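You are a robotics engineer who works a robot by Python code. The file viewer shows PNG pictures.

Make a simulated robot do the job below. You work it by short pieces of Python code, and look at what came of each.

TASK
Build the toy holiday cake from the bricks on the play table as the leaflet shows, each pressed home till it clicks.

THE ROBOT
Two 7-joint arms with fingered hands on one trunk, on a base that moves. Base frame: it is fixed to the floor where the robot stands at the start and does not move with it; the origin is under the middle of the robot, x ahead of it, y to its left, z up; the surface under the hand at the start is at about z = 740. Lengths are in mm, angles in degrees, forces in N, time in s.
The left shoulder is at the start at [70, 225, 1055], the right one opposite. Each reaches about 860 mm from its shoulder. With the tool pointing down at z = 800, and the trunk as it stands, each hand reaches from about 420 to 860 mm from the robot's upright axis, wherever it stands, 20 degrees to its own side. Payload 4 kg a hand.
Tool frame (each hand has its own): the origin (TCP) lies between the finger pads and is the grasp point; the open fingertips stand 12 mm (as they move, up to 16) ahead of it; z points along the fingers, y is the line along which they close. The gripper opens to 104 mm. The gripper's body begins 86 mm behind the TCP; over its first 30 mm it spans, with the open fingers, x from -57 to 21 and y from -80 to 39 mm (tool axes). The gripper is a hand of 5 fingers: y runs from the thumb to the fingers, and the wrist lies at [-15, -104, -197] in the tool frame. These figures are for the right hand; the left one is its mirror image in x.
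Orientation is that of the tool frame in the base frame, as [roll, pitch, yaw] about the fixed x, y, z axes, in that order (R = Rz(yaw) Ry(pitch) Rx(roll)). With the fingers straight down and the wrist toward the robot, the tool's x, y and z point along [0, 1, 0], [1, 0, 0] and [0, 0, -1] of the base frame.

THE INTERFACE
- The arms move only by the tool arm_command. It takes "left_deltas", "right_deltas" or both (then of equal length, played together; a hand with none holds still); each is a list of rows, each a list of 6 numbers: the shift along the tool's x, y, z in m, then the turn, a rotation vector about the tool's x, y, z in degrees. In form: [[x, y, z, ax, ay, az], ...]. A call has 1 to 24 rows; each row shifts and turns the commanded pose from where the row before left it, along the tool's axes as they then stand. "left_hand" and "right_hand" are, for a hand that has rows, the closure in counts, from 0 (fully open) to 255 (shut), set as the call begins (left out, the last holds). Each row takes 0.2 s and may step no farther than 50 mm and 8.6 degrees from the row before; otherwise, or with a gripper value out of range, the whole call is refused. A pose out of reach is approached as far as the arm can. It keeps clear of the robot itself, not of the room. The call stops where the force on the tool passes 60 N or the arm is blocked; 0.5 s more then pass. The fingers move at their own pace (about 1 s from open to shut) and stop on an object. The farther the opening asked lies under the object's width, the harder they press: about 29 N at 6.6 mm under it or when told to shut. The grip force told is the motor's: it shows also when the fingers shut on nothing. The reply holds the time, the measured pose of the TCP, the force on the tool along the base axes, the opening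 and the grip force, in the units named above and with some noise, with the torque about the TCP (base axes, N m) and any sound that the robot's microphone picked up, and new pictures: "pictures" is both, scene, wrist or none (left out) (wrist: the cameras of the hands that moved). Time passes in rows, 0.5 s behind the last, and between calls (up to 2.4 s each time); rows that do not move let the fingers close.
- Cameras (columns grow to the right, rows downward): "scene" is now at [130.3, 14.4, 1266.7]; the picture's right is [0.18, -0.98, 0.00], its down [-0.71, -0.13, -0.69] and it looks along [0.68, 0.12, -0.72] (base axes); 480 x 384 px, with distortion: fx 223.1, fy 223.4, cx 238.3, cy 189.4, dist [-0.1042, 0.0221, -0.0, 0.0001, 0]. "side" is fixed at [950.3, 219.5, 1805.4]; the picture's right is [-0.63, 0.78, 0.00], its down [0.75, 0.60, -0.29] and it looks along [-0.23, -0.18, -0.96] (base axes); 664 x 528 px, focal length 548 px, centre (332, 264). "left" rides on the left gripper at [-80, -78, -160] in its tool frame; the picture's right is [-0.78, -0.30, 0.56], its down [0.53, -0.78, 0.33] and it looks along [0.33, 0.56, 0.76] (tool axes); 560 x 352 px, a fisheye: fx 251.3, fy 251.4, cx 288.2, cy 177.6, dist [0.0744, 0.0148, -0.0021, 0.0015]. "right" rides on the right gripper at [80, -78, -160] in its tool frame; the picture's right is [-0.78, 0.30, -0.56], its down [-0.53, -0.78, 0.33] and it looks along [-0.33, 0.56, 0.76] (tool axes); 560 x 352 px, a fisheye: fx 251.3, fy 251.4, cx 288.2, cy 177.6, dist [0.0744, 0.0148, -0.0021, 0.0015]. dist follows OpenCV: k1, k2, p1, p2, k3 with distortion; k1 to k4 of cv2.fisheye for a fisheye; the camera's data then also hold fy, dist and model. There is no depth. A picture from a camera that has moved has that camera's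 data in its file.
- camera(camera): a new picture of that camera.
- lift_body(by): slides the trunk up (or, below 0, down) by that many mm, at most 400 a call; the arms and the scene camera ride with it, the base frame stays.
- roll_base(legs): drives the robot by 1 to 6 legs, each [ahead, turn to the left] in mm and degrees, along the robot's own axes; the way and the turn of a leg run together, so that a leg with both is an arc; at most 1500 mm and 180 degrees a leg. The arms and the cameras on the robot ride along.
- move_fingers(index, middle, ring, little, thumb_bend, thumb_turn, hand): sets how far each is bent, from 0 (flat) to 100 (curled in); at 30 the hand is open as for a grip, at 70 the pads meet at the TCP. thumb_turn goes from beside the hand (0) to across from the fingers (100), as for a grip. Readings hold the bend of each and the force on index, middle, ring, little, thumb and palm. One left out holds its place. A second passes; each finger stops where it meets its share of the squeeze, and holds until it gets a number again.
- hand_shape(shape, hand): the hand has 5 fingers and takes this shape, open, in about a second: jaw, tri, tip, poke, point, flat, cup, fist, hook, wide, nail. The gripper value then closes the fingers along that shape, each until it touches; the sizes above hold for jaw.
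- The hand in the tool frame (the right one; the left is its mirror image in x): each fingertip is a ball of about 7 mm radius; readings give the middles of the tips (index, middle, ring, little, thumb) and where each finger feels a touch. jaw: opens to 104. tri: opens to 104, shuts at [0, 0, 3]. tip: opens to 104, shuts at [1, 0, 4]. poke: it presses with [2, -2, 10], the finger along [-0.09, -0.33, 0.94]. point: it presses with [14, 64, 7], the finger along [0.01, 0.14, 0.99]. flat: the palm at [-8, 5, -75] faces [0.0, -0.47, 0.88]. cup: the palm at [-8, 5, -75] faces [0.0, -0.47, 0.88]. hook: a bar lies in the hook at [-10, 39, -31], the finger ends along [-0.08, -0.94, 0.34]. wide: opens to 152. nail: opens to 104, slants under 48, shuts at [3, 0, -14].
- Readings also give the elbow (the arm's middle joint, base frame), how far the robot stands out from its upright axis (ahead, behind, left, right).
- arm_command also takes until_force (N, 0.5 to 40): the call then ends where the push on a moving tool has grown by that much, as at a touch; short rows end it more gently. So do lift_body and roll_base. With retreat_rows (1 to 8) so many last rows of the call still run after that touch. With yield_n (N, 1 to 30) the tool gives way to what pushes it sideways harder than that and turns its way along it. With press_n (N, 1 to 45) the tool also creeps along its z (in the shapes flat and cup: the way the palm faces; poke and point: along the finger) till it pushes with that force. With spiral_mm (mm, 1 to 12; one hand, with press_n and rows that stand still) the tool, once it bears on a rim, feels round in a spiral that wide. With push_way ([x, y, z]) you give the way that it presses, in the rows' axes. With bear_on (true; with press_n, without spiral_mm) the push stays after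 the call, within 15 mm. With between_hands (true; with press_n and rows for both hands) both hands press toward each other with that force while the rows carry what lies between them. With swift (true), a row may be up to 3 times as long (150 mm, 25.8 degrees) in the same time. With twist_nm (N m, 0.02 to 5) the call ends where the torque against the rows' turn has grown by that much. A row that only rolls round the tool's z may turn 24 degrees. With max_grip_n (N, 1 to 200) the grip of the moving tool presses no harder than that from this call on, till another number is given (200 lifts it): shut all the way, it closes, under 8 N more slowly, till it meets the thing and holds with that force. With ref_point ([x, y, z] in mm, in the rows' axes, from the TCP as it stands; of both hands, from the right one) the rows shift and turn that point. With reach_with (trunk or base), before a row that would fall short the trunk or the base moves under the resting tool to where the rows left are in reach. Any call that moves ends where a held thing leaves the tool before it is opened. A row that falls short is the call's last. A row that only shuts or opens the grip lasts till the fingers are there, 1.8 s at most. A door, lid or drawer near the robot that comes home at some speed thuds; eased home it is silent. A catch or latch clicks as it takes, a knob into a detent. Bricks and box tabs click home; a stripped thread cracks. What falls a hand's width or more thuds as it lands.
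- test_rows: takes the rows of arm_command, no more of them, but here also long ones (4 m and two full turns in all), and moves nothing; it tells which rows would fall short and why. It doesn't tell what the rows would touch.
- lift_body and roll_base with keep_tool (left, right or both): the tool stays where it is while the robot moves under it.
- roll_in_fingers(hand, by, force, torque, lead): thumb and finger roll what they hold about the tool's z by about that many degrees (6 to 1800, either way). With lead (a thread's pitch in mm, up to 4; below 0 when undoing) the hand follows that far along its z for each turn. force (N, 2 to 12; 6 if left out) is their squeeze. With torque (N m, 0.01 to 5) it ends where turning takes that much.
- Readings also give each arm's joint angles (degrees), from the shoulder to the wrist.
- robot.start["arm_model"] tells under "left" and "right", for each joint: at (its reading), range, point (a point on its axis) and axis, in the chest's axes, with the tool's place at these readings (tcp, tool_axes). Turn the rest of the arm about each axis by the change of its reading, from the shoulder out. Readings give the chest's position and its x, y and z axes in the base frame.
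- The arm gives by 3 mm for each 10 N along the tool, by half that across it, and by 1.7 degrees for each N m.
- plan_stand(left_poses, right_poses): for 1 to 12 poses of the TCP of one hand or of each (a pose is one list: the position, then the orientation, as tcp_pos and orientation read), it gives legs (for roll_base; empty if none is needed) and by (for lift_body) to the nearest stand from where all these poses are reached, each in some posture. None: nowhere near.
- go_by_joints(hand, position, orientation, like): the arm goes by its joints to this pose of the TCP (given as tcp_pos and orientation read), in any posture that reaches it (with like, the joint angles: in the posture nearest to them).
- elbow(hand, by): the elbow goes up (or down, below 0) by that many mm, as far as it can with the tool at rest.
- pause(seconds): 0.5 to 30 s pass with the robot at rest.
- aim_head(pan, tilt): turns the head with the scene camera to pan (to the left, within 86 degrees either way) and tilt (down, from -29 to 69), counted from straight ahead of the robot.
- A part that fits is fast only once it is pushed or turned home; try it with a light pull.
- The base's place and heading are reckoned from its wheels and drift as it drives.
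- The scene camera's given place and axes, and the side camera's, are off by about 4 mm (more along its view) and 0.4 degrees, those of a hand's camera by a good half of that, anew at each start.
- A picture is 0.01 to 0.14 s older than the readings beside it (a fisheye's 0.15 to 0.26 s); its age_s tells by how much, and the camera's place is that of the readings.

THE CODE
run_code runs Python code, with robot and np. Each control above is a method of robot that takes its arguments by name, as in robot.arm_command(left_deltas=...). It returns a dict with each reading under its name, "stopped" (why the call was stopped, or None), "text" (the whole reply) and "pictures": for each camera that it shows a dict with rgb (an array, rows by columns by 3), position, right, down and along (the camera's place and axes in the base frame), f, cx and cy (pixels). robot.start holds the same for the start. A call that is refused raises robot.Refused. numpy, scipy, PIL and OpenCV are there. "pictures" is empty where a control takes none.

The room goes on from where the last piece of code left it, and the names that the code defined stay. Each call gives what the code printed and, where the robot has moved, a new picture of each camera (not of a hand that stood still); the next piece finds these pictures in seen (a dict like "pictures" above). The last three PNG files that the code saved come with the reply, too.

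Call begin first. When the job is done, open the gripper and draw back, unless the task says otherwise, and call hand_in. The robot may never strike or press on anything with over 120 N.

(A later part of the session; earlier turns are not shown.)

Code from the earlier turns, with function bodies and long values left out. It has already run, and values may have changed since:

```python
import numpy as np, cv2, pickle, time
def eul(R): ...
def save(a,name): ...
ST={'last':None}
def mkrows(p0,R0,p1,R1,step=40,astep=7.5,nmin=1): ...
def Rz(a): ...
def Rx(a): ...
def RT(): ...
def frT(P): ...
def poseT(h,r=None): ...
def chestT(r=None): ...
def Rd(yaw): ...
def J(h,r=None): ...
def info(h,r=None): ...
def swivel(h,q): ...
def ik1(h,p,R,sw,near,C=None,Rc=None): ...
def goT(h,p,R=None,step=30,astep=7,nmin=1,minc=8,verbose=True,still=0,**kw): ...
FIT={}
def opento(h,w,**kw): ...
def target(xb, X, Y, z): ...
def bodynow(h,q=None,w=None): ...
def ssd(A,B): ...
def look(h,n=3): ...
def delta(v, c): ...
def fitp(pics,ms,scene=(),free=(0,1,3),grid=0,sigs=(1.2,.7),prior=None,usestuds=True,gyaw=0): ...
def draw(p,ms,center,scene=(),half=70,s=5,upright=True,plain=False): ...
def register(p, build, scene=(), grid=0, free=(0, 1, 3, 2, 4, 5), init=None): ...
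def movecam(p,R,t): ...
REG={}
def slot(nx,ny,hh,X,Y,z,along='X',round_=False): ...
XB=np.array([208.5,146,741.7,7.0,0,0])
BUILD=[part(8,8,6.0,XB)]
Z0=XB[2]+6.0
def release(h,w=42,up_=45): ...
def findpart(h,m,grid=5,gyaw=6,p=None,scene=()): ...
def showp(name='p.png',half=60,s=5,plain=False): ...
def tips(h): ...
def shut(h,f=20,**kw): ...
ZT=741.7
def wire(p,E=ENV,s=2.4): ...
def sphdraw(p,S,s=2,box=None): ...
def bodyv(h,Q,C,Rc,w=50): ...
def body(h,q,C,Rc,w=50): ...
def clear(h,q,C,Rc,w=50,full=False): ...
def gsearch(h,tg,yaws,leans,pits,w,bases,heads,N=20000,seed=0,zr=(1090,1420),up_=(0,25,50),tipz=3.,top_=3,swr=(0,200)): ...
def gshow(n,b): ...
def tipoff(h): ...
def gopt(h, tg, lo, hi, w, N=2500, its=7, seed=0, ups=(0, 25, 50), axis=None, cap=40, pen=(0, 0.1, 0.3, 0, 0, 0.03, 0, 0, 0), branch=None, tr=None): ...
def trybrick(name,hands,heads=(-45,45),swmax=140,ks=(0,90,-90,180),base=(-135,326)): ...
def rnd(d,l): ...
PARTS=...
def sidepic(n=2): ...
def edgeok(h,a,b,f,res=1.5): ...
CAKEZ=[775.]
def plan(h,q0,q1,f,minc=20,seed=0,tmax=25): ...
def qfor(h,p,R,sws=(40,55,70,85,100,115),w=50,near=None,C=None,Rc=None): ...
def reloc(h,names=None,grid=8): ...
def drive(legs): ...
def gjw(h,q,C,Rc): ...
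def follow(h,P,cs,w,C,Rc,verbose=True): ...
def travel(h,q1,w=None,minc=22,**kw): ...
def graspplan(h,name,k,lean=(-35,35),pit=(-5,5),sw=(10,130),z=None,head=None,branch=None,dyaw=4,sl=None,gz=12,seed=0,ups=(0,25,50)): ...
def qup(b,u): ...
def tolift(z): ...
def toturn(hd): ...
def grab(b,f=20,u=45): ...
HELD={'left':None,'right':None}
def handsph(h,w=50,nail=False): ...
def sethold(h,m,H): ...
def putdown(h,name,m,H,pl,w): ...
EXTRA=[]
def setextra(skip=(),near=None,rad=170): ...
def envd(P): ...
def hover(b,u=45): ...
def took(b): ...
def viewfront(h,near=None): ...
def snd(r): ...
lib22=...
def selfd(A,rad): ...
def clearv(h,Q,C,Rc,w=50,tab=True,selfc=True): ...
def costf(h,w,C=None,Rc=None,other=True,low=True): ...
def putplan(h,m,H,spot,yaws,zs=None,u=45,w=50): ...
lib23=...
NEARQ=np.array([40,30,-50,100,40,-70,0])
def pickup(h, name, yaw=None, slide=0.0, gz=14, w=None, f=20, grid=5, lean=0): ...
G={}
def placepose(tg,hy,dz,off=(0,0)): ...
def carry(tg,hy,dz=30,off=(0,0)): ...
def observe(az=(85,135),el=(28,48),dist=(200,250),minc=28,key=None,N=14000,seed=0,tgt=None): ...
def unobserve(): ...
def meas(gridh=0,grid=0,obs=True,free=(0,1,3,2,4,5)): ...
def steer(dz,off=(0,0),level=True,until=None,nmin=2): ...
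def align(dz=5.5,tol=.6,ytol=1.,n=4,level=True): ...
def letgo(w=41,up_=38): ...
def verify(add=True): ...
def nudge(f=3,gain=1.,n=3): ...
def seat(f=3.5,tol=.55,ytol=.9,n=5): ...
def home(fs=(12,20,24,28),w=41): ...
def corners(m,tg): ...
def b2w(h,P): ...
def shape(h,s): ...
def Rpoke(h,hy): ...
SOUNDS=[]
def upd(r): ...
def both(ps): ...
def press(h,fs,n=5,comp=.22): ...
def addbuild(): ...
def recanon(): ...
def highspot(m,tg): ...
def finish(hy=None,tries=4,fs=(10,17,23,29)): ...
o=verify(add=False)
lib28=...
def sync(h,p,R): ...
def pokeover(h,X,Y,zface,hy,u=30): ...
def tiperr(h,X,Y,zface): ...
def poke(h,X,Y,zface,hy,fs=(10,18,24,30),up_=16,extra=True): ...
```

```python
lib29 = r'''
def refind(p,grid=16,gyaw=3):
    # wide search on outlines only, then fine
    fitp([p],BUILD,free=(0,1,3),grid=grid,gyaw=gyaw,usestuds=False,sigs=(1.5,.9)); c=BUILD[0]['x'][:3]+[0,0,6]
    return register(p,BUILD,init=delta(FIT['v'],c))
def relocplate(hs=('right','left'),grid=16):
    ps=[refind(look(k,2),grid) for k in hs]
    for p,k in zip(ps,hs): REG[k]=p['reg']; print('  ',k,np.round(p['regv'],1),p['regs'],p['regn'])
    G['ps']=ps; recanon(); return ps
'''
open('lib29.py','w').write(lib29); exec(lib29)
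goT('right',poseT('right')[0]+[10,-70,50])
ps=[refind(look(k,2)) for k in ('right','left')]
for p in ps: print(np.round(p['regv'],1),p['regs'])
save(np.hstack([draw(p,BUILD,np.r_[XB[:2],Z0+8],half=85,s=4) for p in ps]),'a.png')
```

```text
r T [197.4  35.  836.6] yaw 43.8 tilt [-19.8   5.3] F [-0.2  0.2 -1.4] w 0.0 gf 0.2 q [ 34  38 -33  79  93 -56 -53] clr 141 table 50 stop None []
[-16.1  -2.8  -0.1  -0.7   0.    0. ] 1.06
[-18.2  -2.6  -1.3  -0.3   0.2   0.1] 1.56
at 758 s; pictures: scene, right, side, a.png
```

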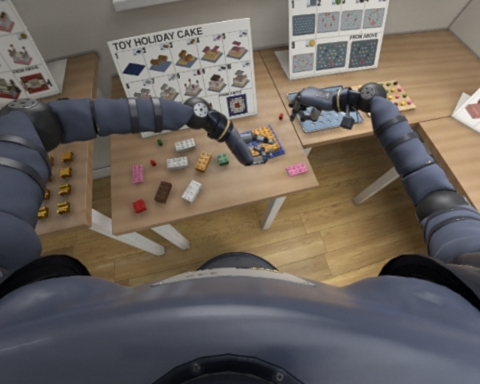

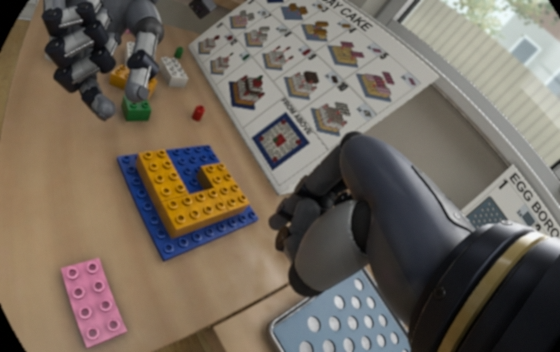

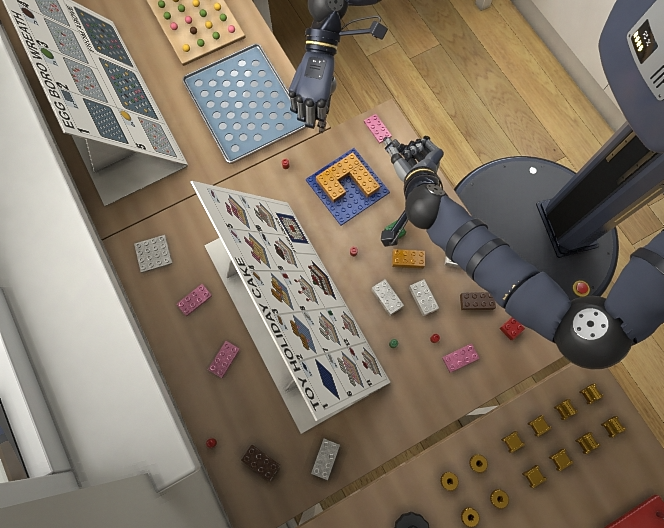

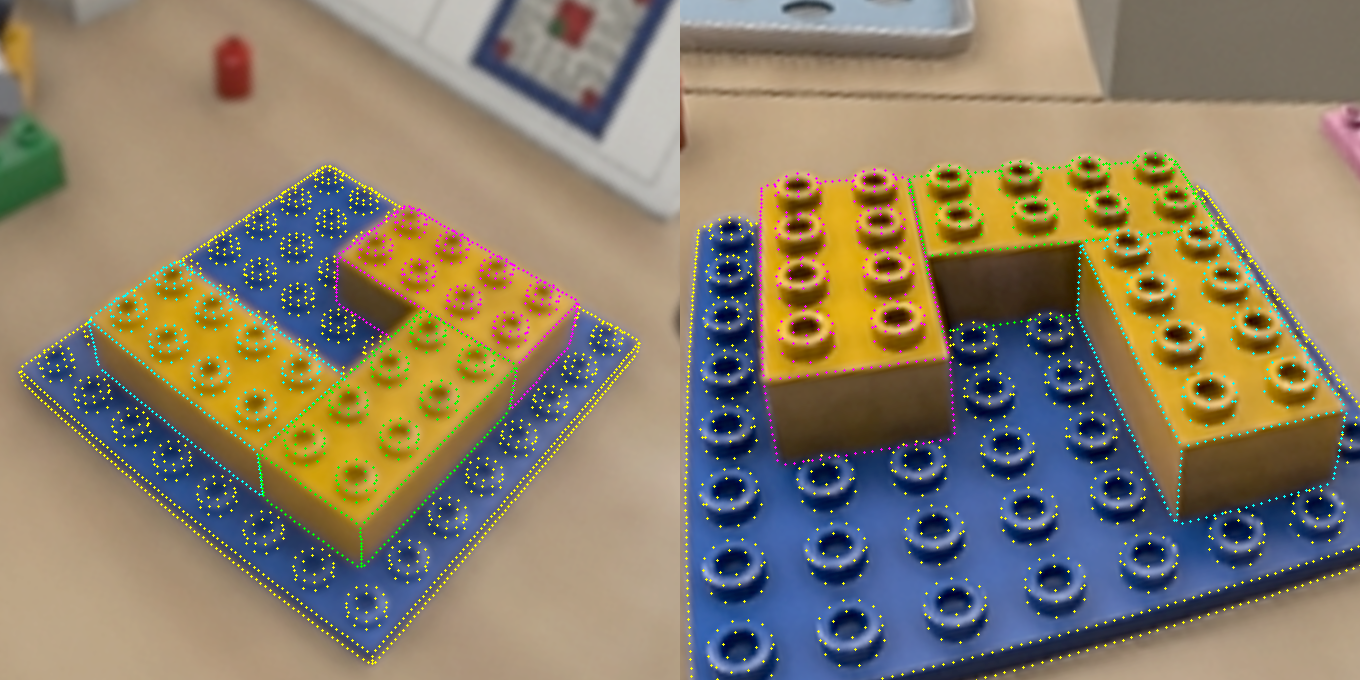

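```python
for p,k in zip(ps,('right','left')): REG[k]=p['reg']
G['ps']=ps; recanon()
lib30 = r'''
def cakebox(): return ([XB[0]-73,XB[1]-73,742],[XB[0]+73,XB[1]+73,CAKEZ[0]])
exec(lib22.replace("sd_box(Wd,[135,70,742],[285,222,CAKEZ[0]])","sd_box(Wd,*cakebox())"))
if 'REG0' not in globals(): REG0=register
LASTS={'right':1.05,'left':1.5}
def register(p,build,scene=(),grid=0,free=(0,1,3,2,4,5),init=None,auto=True):
    o=REG0(p,build,scene,grid,free,init); k=p.get('h')
    if auto and k in LASTS and o['regs']<LASTS[k]*.87:
        q=p if init is None else movecam(p,*init)
        fitp([q],build,scene,free=(0,1,3),grid=12,gyaw=0,usestuds=False,sigs=(1.5,.9)); R,t=delta(FIT['v'],build[0]['x'][:3]+[0,0,6])
        if init is not None: R,t=init[0]@R,init[0]@t+init[1]
        o2=REG0(p,build,scene,0,free,(R,t)); print('   (wide search %s: %.2f -> %.2f)'%(k,o['regs'],o2['regs']))
        if o2['regs']>o['regs']: o=o2
    if k in LASTS: LASTS[k]=.5*LASTS[k]+.5*o['regs']
    return o
PSH=np.zeros(3)
def press(h,fs,n=5,comp=.15):
    d=np.zeros(3); n0=len(SOUNDS)
    for f in fs:
        R=poseT(h)[1]; dl=R.T@d/1000/2; PSH[:]+=d
        rows=[[float(x) for x in dl]+[0.]*3]*2+[[0.]*6]*(n-2)
        r=upd(robot.arm_command(**{h+'_deltas':rows},press_n=f)); F=RT().T@np.array(r.get(h+'_mean force',r[h+'_wrist_force']))
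        print('   press',f,'z %.1f'%poseT(h)[0][2],'F',np.round(F,1),'w',r[h+'_grip_width'],r['stopped'] or '')
        if any('click' in s[1] for s in SOUNDS[n0:]): return True
        if r['stopped']: break
        d=np.r_[F[:2],0]*comp*(1.5 if f>6 else 0)
    return False
def unload(h,extra=3):
    Fz=(RT().T@np.array(ST['last'].get(h+'_mean force',ST['last'][h+'_wrist_force'])))[2]; R=poseT(h)[1]
    d=R.T@(np.array([0,0,max(Fz,0)*.33+extra])-PSH)/1000/4; PSH[:]=0
    r=upd(robot.arm_command(**{h+'_deltas':[[float(x) for x in d]+[0.]*3]*4}))
def poke(h,X,Y,zface,hy,fs=(10,18,24,30),up_=16,extra=True):
    c,R=pokeover(h,X,Y,zface,hy,12); e=tiperr(h,X,Y,zface); PSH[:]=0
    goT(h,np.r_[poseT(h)[0][:2]-(Rz(XB[3])@e)[:2]*.8,c[2]+4],R,step=3,verbose=False,minc=None); e=tiperr(h,X,Y,zface)
    if np.hypot(e[0],e[1])>3.5: raise RuntimeError('tip off %s'%e)
    press(h,[4],8); ck=press(h,fs); print('   tip at',np.round(tiperr(h,X,Y,zface),1))
    unload(h,6); goT(h,poseT(h)[0]+[0,0,up_-6],step=6,verbose=False,minc=None); return ck
def letgo(w=41,up_=38):
    h=G['h']; unload(h,0); r=opento(h,w); HELD[h]=None
    print('   open F',np.round(RT().T@np.array(r[h+'_wrist_force']),1))
    r=goT(h,poseT(h)[0]+[0,0,up_],step=8,minc=None,verbose=False)
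exec(lib23.split('OBSQ={}')[1].split('def unobserve')[0].replace("cake=([135,70,742],[285,222,CAKEZ[0]])","cake=cakebox()"))
'''
open('lib30.py','w').write(lib30); exec(lib30)
unobserve(); shape('right','tip')
pickup('right','or3',yaw=60,slide=13)
tgD=slot(4,2,19.2,2,5,Z0,'Y'); carry(tgD,97,off=(-2.5,2.5))
observe(); meas(gridh=2.5,grid=2.5)
```

```text
plate now [190.6 136.1   6.8]
  path 10 clr [66, 64, 96, 113, 105, 103, 104, 110, 123]
  real clr [65, 95, 109, 141]
l T [ 170.7  520.3 1080.3] yaw -24.9 tilt [0. 0.] F [ 0.3 -0.1 -0.2] w 9.7 gf 0.0 q [ 68  77 -47 131  76 -81  41] clr 142 lkit 6 stop None []
  path 9 clr [45, 45, 42, 42, 43, 51, 41, 33]
  real clr [46, 46, 43, 43, 54, 52, 41, 33]
r T [151.9 345.  800.5] yaw 58.8 tilt [0.1 0. ] F [ 0.2  1.3 -0.1] w 46.2 gf 0.1 q [ 40   7 -59  88  46 -66 -14] clr 85 parts 58 stop None []
  part [163.4 337.4 741.7 148. ] moved [-0.4 -1.  -0.9] s 0.89 [271]
  grasp clr (10.1, 'parts', 56)
Traceback (most recent call last):
  File "code88", line 48, in <module>
    pickup('right','or3',yaw=60,slide=13)
    ~~~~~~^^^^^^^^^^^^^^^^^^^^^^^^^^^^^^^
RuntimeError: tight
at 774 s; pictures: scene, right, left, side, p.png
```

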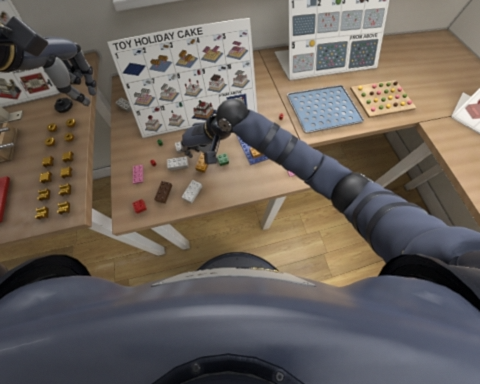

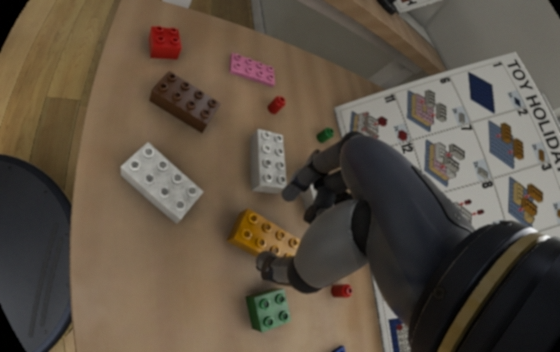

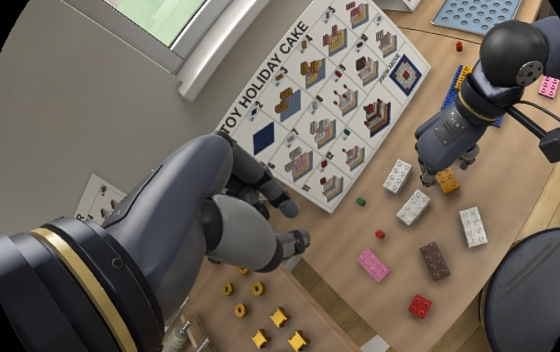

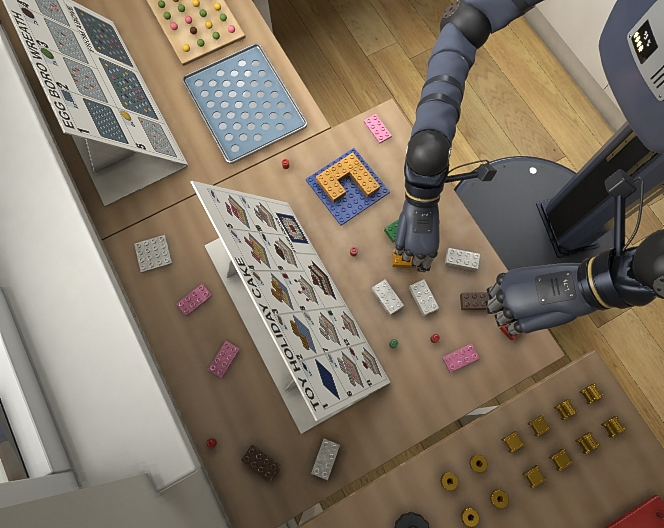

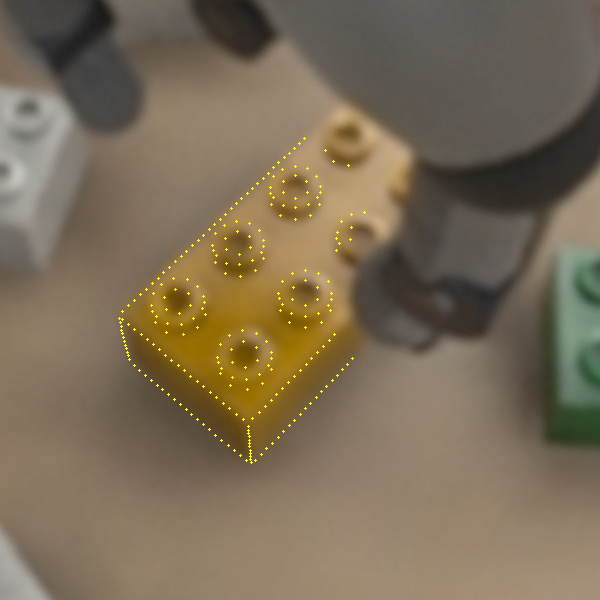

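```python
import inspect,glob,os
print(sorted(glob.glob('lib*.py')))
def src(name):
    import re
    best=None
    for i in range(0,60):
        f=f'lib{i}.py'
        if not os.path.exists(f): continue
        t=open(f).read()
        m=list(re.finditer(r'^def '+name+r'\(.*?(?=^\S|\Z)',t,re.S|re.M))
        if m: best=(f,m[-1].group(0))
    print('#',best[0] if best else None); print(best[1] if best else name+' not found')
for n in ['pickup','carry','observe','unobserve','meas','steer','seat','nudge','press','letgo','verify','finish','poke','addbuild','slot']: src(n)
```

```text
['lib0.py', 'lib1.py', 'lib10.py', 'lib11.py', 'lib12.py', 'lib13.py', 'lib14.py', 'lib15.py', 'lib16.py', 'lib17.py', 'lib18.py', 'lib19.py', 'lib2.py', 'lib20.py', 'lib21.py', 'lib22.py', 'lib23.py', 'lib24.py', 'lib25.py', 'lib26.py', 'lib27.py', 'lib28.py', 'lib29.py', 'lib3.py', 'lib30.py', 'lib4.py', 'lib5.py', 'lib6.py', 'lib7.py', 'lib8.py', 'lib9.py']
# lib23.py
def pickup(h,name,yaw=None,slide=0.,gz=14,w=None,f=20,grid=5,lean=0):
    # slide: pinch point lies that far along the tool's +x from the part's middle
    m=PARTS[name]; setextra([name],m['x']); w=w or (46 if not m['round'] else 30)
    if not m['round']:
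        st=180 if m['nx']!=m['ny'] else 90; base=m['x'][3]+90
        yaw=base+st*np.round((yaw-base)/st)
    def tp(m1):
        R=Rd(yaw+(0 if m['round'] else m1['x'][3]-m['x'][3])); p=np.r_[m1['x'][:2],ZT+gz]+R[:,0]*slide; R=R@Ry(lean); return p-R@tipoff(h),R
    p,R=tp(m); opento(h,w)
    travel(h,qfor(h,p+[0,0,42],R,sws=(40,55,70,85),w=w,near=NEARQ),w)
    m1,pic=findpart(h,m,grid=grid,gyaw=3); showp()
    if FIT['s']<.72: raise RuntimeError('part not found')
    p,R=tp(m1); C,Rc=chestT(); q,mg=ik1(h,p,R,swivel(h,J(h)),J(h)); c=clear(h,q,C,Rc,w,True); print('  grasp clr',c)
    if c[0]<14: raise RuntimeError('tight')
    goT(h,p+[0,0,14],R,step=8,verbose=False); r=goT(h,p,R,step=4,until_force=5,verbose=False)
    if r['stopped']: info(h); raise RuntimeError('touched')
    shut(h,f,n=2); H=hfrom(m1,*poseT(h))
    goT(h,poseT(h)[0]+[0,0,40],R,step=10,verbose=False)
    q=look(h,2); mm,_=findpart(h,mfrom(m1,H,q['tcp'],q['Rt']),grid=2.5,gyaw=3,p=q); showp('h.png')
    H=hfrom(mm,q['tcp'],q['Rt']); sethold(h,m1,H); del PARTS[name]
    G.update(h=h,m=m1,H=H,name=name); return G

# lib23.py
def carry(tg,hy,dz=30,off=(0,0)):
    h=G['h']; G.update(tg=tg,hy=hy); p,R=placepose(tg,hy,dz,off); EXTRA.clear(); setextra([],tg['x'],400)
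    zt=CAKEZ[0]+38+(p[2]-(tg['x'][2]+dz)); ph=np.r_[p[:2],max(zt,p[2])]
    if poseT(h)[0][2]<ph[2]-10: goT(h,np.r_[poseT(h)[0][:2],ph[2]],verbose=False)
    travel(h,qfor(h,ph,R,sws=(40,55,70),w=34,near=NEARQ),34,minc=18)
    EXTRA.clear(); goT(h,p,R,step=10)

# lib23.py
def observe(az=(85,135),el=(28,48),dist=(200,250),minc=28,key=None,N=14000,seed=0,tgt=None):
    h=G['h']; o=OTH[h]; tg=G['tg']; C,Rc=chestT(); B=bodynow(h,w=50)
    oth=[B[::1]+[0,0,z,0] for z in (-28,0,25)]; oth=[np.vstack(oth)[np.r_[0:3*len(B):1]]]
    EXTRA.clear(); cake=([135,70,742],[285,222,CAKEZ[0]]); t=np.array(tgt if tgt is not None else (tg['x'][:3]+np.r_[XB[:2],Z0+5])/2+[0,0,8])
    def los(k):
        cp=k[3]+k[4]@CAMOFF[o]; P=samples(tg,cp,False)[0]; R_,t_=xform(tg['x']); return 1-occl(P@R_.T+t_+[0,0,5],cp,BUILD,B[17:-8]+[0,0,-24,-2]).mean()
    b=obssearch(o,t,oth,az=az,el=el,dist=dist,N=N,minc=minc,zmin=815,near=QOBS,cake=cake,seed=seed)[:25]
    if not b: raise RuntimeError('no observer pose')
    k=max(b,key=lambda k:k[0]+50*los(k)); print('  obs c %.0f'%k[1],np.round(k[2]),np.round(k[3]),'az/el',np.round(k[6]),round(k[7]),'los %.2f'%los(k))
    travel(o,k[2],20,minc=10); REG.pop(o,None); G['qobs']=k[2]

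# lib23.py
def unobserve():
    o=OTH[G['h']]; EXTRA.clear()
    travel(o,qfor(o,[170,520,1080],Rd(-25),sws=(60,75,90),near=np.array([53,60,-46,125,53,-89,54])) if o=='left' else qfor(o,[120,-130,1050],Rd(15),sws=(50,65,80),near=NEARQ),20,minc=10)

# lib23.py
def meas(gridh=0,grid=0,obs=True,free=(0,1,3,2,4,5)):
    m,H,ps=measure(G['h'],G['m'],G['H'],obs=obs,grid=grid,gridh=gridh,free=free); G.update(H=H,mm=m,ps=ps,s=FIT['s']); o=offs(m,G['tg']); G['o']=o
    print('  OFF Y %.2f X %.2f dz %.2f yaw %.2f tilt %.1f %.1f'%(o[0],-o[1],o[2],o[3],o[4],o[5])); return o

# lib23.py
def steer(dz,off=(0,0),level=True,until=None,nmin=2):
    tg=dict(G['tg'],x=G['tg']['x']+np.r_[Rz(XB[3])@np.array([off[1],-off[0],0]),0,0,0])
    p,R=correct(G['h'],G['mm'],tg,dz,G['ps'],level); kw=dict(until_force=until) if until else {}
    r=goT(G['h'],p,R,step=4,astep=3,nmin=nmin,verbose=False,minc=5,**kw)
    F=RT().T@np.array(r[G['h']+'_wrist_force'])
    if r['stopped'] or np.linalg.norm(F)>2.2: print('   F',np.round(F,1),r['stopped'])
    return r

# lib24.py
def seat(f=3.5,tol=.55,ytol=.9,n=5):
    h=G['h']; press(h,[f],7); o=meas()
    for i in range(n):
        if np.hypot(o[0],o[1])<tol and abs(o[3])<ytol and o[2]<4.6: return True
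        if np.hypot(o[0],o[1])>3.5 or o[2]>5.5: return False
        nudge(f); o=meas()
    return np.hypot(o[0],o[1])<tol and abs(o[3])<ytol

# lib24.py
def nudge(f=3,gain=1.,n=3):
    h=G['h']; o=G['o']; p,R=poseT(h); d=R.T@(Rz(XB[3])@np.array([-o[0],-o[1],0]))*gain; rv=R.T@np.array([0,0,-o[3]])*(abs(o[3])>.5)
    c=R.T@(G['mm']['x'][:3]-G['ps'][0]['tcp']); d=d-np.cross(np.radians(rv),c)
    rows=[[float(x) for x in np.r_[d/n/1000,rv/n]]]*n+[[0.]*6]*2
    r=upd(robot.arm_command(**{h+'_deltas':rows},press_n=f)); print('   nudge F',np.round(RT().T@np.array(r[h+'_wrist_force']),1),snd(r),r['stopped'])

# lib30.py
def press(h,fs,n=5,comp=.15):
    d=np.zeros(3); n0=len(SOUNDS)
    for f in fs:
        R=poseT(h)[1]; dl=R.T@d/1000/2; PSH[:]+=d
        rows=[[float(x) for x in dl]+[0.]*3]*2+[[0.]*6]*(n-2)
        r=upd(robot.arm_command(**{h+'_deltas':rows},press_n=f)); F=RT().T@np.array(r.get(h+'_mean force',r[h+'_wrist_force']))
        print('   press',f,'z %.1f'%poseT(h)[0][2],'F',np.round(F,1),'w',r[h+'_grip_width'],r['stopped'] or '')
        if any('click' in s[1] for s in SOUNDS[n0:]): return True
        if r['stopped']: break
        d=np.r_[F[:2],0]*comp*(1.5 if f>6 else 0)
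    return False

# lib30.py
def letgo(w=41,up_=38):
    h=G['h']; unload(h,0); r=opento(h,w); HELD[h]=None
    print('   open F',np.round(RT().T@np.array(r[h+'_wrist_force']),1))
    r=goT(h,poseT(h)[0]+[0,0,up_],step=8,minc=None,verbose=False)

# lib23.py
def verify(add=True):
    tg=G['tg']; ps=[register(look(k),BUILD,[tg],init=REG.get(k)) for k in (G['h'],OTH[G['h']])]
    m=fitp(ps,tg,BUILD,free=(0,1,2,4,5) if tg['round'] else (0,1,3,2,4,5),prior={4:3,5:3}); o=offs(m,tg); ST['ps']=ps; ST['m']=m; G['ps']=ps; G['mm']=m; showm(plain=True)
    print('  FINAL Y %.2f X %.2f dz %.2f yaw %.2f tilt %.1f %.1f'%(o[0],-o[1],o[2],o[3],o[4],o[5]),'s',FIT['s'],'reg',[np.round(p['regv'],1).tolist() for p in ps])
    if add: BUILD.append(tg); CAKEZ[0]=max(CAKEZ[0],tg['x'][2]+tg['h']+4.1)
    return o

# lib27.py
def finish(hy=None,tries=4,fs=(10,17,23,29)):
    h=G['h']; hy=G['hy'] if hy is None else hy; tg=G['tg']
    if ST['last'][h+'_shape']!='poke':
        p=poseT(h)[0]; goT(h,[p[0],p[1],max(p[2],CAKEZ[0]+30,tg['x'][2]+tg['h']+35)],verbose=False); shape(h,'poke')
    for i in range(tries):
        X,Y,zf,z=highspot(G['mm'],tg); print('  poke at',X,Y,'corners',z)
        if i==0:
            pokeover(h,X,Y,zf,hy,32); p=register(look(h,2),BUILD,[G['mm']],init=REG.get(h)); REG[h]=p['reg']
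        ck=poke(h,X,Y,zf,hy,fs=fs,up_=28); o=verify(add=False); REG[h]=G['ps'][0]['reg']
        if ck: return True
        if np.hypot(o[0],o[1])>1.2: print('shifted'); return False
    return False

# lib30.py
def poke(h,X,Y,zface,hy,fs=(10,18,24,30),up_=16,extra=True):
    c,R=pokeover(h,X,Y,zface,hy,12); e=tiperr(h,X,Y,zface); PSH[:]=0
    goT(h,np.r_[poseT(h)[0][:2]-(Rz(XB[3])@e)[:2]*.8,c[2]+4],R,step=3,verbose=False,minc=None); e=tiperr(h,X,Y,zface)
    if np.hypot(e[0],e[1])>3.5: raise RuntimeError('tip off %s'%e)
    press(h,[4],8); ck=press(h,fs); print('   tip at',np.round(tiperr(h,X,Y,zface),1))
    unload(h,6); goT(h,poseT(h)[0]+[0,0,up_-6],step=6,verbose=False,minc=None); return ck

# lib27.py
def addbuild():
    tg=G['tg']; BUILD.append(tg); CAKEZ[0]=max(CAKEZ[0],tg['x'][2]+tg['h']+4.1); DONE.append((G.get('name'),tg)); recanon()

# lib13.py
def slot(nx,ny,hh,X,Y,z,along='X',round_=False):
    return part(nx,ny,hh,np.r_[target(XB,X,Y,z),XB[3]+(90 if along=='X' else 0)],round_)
at 774 s; pictures: none, as the robot has not moved
```

```python
h='right'; m=PARTS['or3']; setextra(['or3'],m['x']); C,Rc=chestT()
print(m['x'], PARTS['w2']['x'])
for sl in (13,0,-13):
  for gz in (14,16):
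    for w in (38,42,46):
        R=Rd(m['x'][3]-90); p=np.r_[m['x'][:2],ZT+gz]+R[:,0]*sl-R@tipoff(h)
        q,mg=ik1(h,p,R,swivel(h,J(h)),J(h)); c=clear(h,q,C,Rc,w,True)
        A=body(h,q,C,Rc,w)
        print(sl,gz,w,c,np.round(A[c[2]],0))
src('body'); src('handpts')
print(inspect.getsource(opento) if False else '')
from PIL import Image
Image.fromarray(seen['right']['rgb']).resize((1120,704)).save('a.png')
```

```text
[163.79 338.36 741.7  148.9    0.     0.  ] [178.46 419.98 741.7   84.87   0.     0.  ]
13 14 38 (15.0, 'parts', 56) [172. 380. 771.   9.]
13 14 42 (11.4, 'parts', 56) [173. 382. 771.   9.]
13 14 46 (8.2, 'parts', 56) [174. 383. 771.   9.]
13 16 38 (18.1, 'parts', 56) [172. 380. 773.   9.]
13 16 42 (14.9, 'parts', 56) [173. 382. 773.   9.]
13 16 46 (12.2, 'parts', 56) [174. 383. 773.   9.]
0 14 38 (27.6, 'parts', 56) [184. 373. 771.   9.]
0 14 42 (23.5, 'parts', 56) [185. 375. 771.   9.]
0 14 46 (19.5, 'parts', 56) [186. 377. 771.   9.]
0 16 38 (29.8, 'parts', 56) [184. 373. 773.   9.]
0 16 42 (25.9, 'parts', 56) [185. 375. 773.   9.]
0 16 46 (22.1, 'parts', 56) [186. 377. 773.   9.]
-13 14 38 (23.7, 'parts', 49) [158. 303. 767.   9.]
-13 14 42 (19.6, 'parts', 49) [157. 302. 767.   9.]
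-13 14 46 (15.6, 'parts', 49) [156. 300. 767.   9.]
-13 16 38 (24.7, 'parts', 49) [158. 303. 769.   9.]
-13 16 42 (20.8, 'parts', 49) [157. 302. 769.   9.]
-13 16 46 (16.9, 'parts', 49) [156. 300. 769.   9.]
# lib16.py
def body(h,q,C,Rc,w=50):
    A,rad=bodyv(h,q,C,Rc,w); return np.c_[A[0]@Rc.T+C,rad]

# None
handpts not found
at 774 s; pictures: a.png
```

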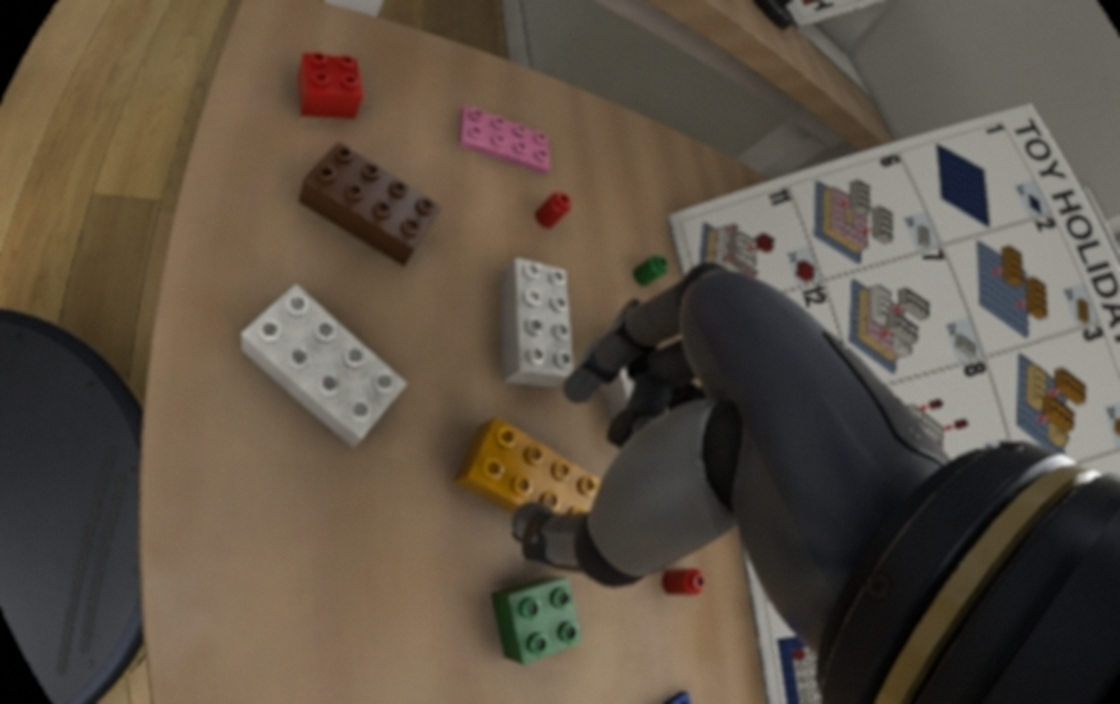

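```python
pickup('right','or3',yaw=60,slide=13,gz=15.5,w=40.5)
print(G['H'][1])
```

```text
path 2 clr [34]
  real clr [34]
r T [153.9 345.8 802.5] yaw 58.8 tilt [0.1 0.1] F [-0.4 -0.9 -0.2] w 41.5 gf 0.0 q [ 40   7 -59  88  46 -67 -14] clr 90 parts 58 stop None []
  part [165.  337.3 741.7 148. ] moved [ 1.2 -1.1 -0.9] s 0.89 [270]
  grasp clr (17.2, 'parts', 56)
r T [154.4 343.7 762.6] yaw 57.7 tilt [0.1 0. ] F [-0.  -0.1  0. ] w 26.5 gf 19.8 q [ 37   7 -60  83  45 -61 -17] clr 34 parts 56 stop None []
  tips [[1.7, 19.2, 4.1], [-0.5, -20.8, 2.9]] [17.6, 0.0, 0.0, 0.1, 17.7, 0.0]
  part [162.9 339.7 781.1 148.3] moved [-1.2  1.   0.4] s 0.83 [172]
[-10.91   0.42  20.9 ]
at 781 s; pictures: scene, right, side, p.png, h.png
```

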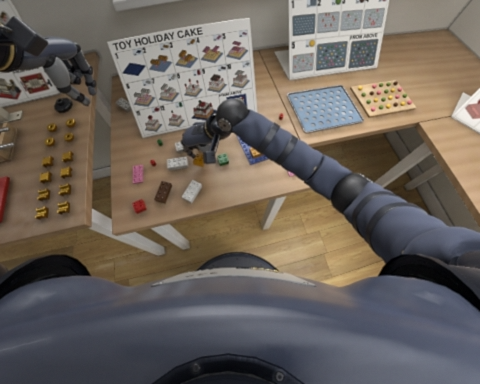

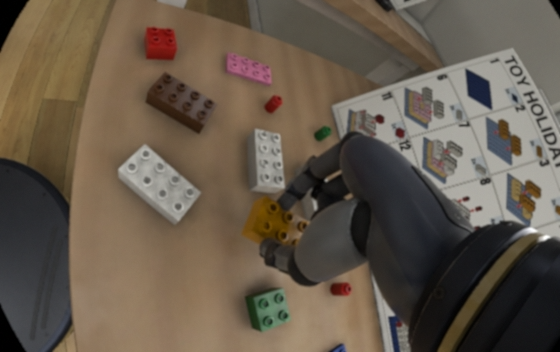

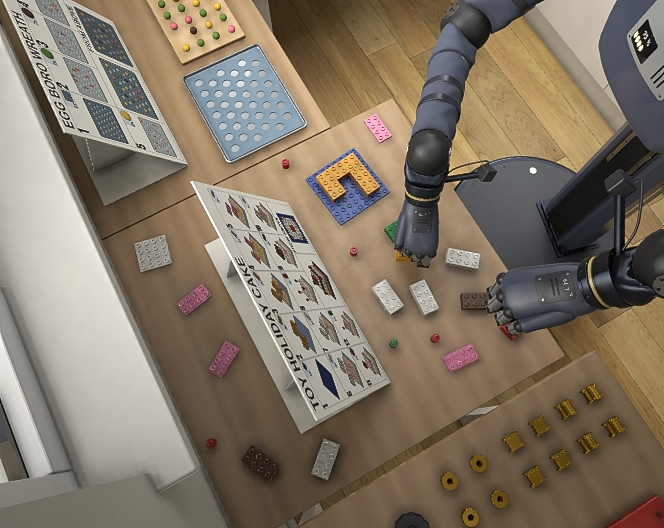

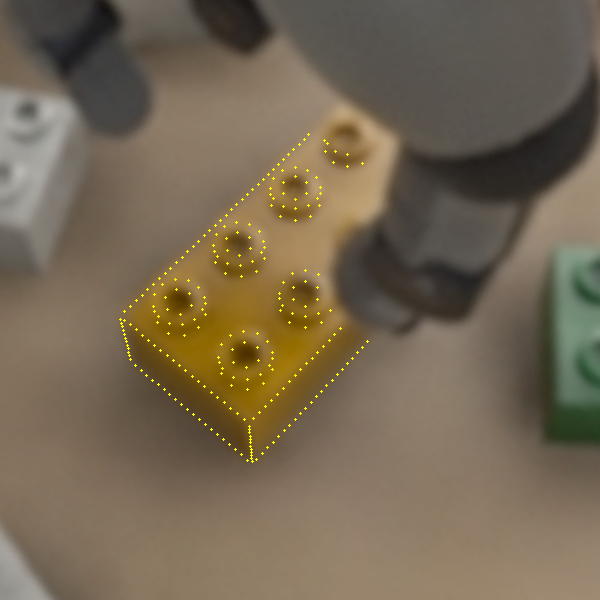

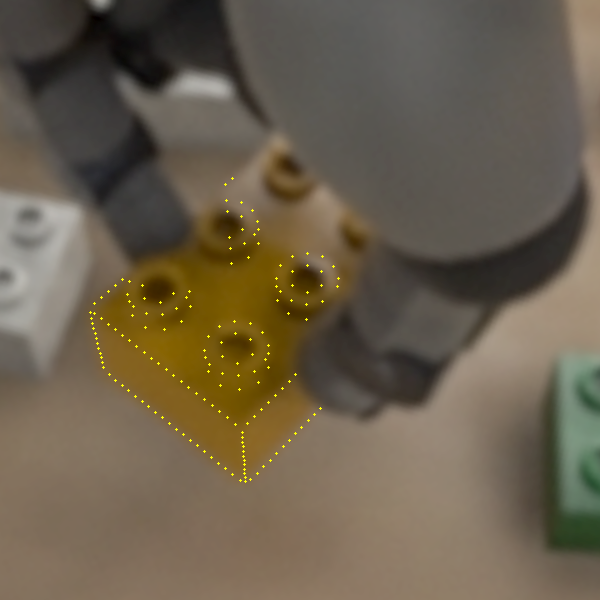

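```python
tgD=slot(4,2,19.2,2,5,Z0,'Y'); carry(tgD,97,off=(-2.5,2.5)); observe(); o=meas(gridh=2.5,grid=2.5)
```

```text
path 8 clr [50, 50, 46, 43, 43, 46, 36]
  real clr [50, 52, 47, 43, 47, 48, 37]
r T [194.9 172.1 835.1] yaw 96.1 tilt [0.2 0.2] F [ 0.4  0.1 -0.2] w 25.6 gf 20.2 q [ 55  17 -54  64  86 -85 -76] clr 103 leaf 60 stop None []
r T [193.8 171.2 799. ] yaw 96.1 tilt [ 0.  -0.4] F [ 0.1  0.3 -0.3] w 25.6 gf 20.5 q [ 53  16 -55  61  84 -82 -80] clr 86 leaf 60 stop None []
  obs c 41 [  72.   29. -106.  101.  -72.   20.   11.] [ 95. 146. 866.] az/el [101.  38.] 223 los 0.87
  path 13 clr [124, 114, 108, 105, 104, 104, 93, 60, 40, 39, 45, 29]
   step 7 [] F 0.9 [-1. -0.  2.  0.  7.  0. -8.] dz chest -1
   step 8 [] F 0.4 [  1.  -0.  -1.   0.  14.  -1. -13.] dz chest -1
  real clr [114, 92, 59, 40, 44, 54, 30]
l T [ 93.7 144.9 865.3] yaw -177.0 tilt [75.  43.6] F [-0.6  0.9  1. ] w 9.7 gf 0.1 q [  72   29 -104  101  -73   21   12] clr 127 table 24 stop None []
  reg [([0.3, 0.4, -0.2, -0.3, 0.1, -0.0], np.float64(1.07), 1856), ([-1.2, 0.3, -1.3, 0.2, 0.1, -0.0], np.float64(1.31), 1478)] held [ 0.  -1.1 -0.8 -2.1  0.4  2.3] 1.14 [169, 268]
  OFF Y 0.17 X -1.89 dz 29.67 yaw -1.92 tilt -0.7 -1.8
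at 799 s; pictures: scene, right, left, side, m.png
```

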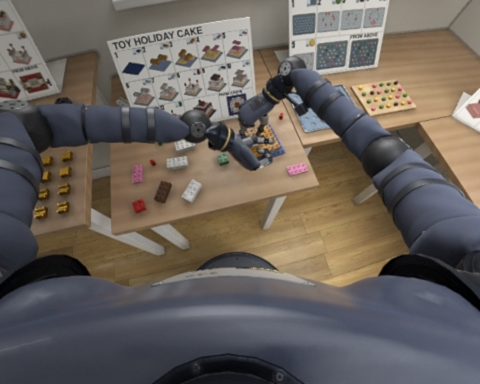

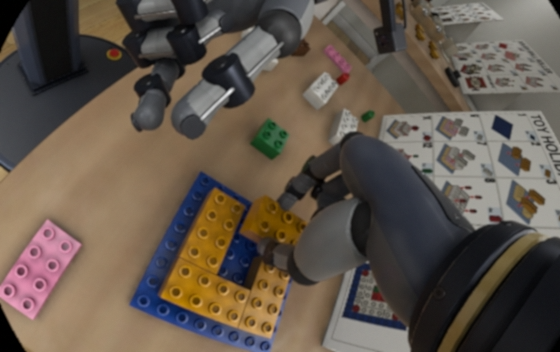

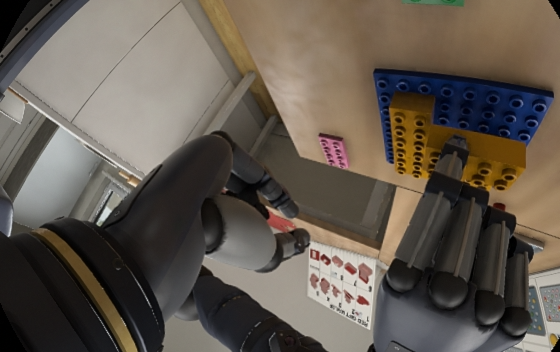

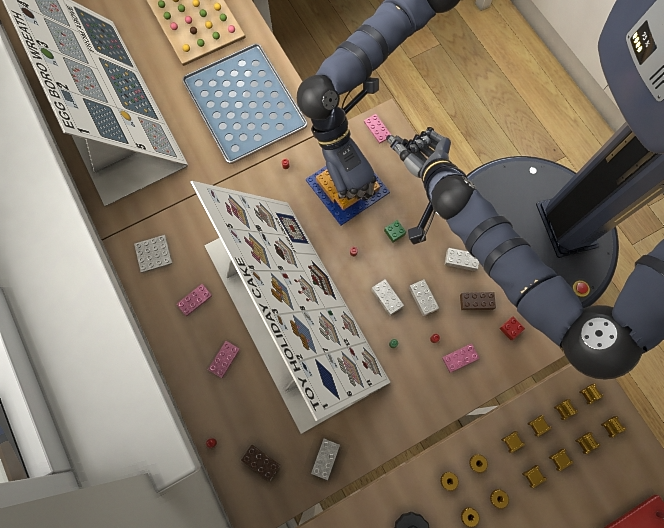

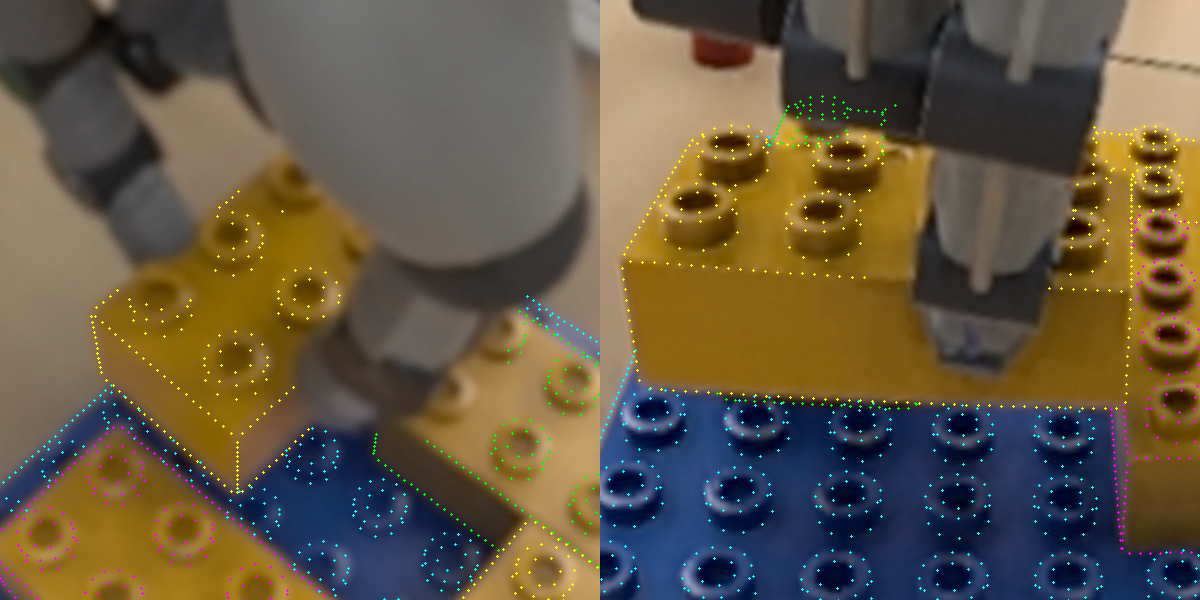

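```python
off=(-2.5,2.5)
steer(26,off); meas(); r=steer(8,off,until=3); o=meas()
if not r['stopped']:
    r=steer(6,(-.5,.5),until=3); o=meas()
```

```text
reg [([0.0, 1.0, -0.4, -0.4, 0.1, -0.0], np.float64(1.07), 1851), ([-1.3, 0.1, -1.6, 0.2, 0.2, -0.0], np.float64(1.29), 1467)] held [ 0.8  1.1 -1.  -0.8  0.1  0.5] 1.16 [169, 251]
  OFF Y 2.77 X -1.67 dz 25.83 yaw -0.58 tilt -0.1 -0.8
  reg [([0.5, -0.4, -0.9, -0.2, 0.3, -0.0], np.float64(1.1), 1738), ([-1.3, 0.0, -1.7, 0.1, 0.3, -0.0], np.float64(1.36), 1292)] held [ 0.4 -1.1  0.6  1.5  0.7 -0.5] 1.19 [148, 220]
  OFF Y 2.48 X -2.40 dz 6.87 yaw 1.17 tilt -0.3 0.9
  reg [([0.9, -0.8, -1.0, -0.1, 0.4, 0.0], np.float64(1.09), 1728), ([-1.4, 0.1, -1.6, 0.1, 0.4, -0.0], np.float64(1.3), 1304)] held [-1.   1.4 -0.7  5.2 -0.7  0.9] 1.1 [146, 250]
  OFF Y 1.06 X -3.25 dz 5.79 yaw 5.42 tilt 0.4 -0.9
at 805 s; pictures: scene, right, side, m.png
```

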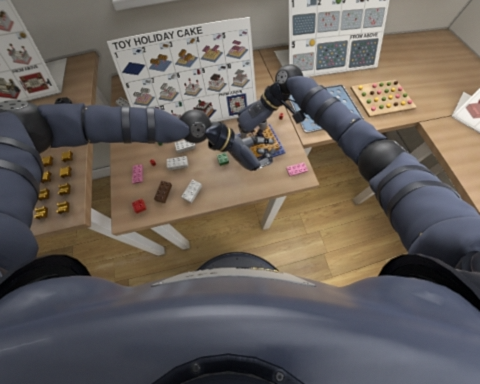

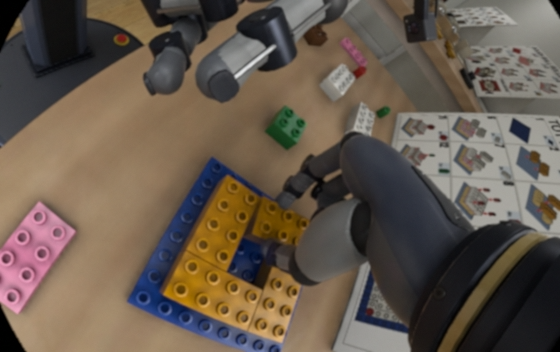

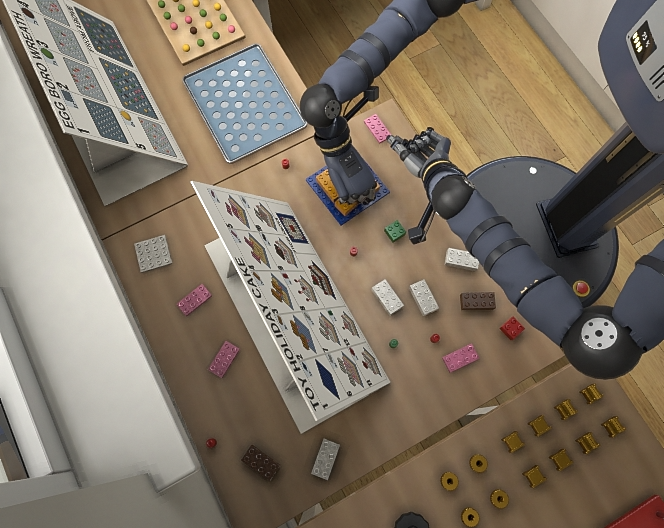

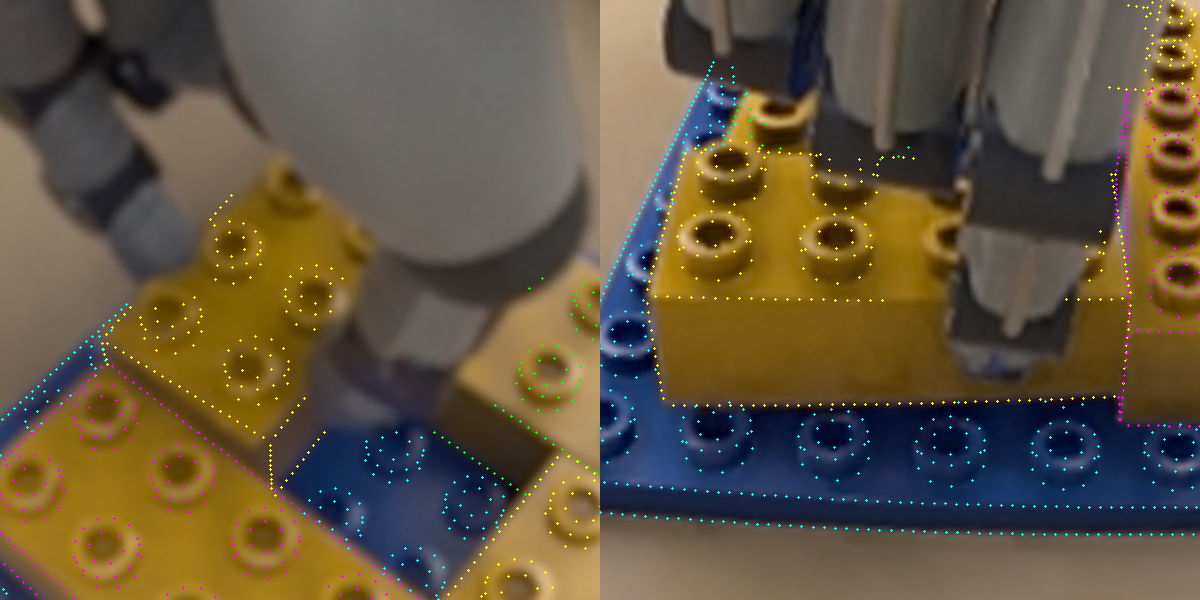

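```python
r=ST['last']; print(r['text'][:1500])
print(tips('right'))
r=steer(6,(-.8,.8),until=3); o=meas(); print(tips('right'), np.round(RT().T@np.array(ST['last']['right_wrist_force']),1))
```

```text
clock: 804.8
left_tcp_pos: [460.6, -16.4, 865.4]
left_orientation: [-105.0, -43.7, -177.9]
left_wrist_force: [0.2, -0.3, 0.0]
left_mean force: [0.02, 0.07, -0.37]
left_ft_torque: [0.01, -0.05, 0.03]
left_grip_width: 9.7
left_grip_force: 0.0
left_shape: tip
left_bend: [66.0, 93.0, 95.0, 96.0, 67.0, 100.0]
left_finger forces: [0.0, 0.1, 0.1, 0.0, 0.0, 0.1]
left_fingertips: [[-0.8, 11.8, 4.0], [8.3, -3.6, -47.6], [25.4, -6.2, -54.6], [36.8, -7.9, -61.3], [-0.8, -13.0, 3.3]]
left_joint angles: [71.7, 29.4, -104.5, 100.9, -72.9, 20.8, 11.8]
left_elbow: [647.7, 421.2, 1093.4]
right_tcp_pos: [562.6, -30.9, 775.0]
right_orientation: [-178.6, 1.8, 165.7]
right_wrist_force: [0.1, -0.4, -1.0]
right_mean force: [0.23, -0.04, -0.42]
right_ft_torque: [-0.01, 0.0, -0.02]
right_grip_width: 25.9
right_grip_force: 19.7
right_shape: tip
right_bend: [60.0, 100.0, 100.0, 100.0, 59.0, 100.0]
right_finger forces: [17.7, 0.1, 0.0, 0.0, 17.0, 0.0]
right_fingertips: [[2.6, 20.2, 3.8], [-8.9, -1.7, -59.1], [-25.5, -4.3, -66.0], [-36.9, -4.8, -69.1], [-0.4, -19.6, 1.9]]
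right_touch: [[2.8, 15.9, 4.1], -, -, -, [0.2, -16.0, 4.1]]
right_joint angles: [52.1, 15.3, -56.7, 59.0, 83.7, -79.5, -83.2]
right_elbow: [238.7, -97.6, 1005.0]
trunk travel left (down, up): [-689.0, 251.0]
robot x, y, heading: [145.8, 334.6, -36.6]
stands out: [653.0, 270.0, 439.0, 377.0]
chest position: [146.4, 334.6, 1192.7]
chest axes: [[0.8038, -0.5949, -0.0002], [0.5949, 0.8038, 0.0], [0.0002, -0.0001, 1.0]]
head pan, tilt: [0.0, 
[[  2.6  20.2   3.8]
 [ -0.4 -19.6   1.9]]
  reg [([-0.8, -0.4, -0.8, -0.0, 0.4, 0.1], np.float64(1.06), 1728), ([-3.7, -1.5, -1.5, -0.3, 0.4, -0.0], np.float64(1.31), 1357)] held [-0.2  0.3  0.5 -2.1  0.5 -0.5] 1.15 [134, 267]
  OFF Y 0.55 X -0.26 dz 5.39 yaw -2.20 tilt -0.7 0.8
[[  2.6  20.2   3.8]
 [  3.1 -19.5   3.1]] [ 0.2 -0.5 -0.7]
at 807 s; pictures: scene, right, side, m.png
```

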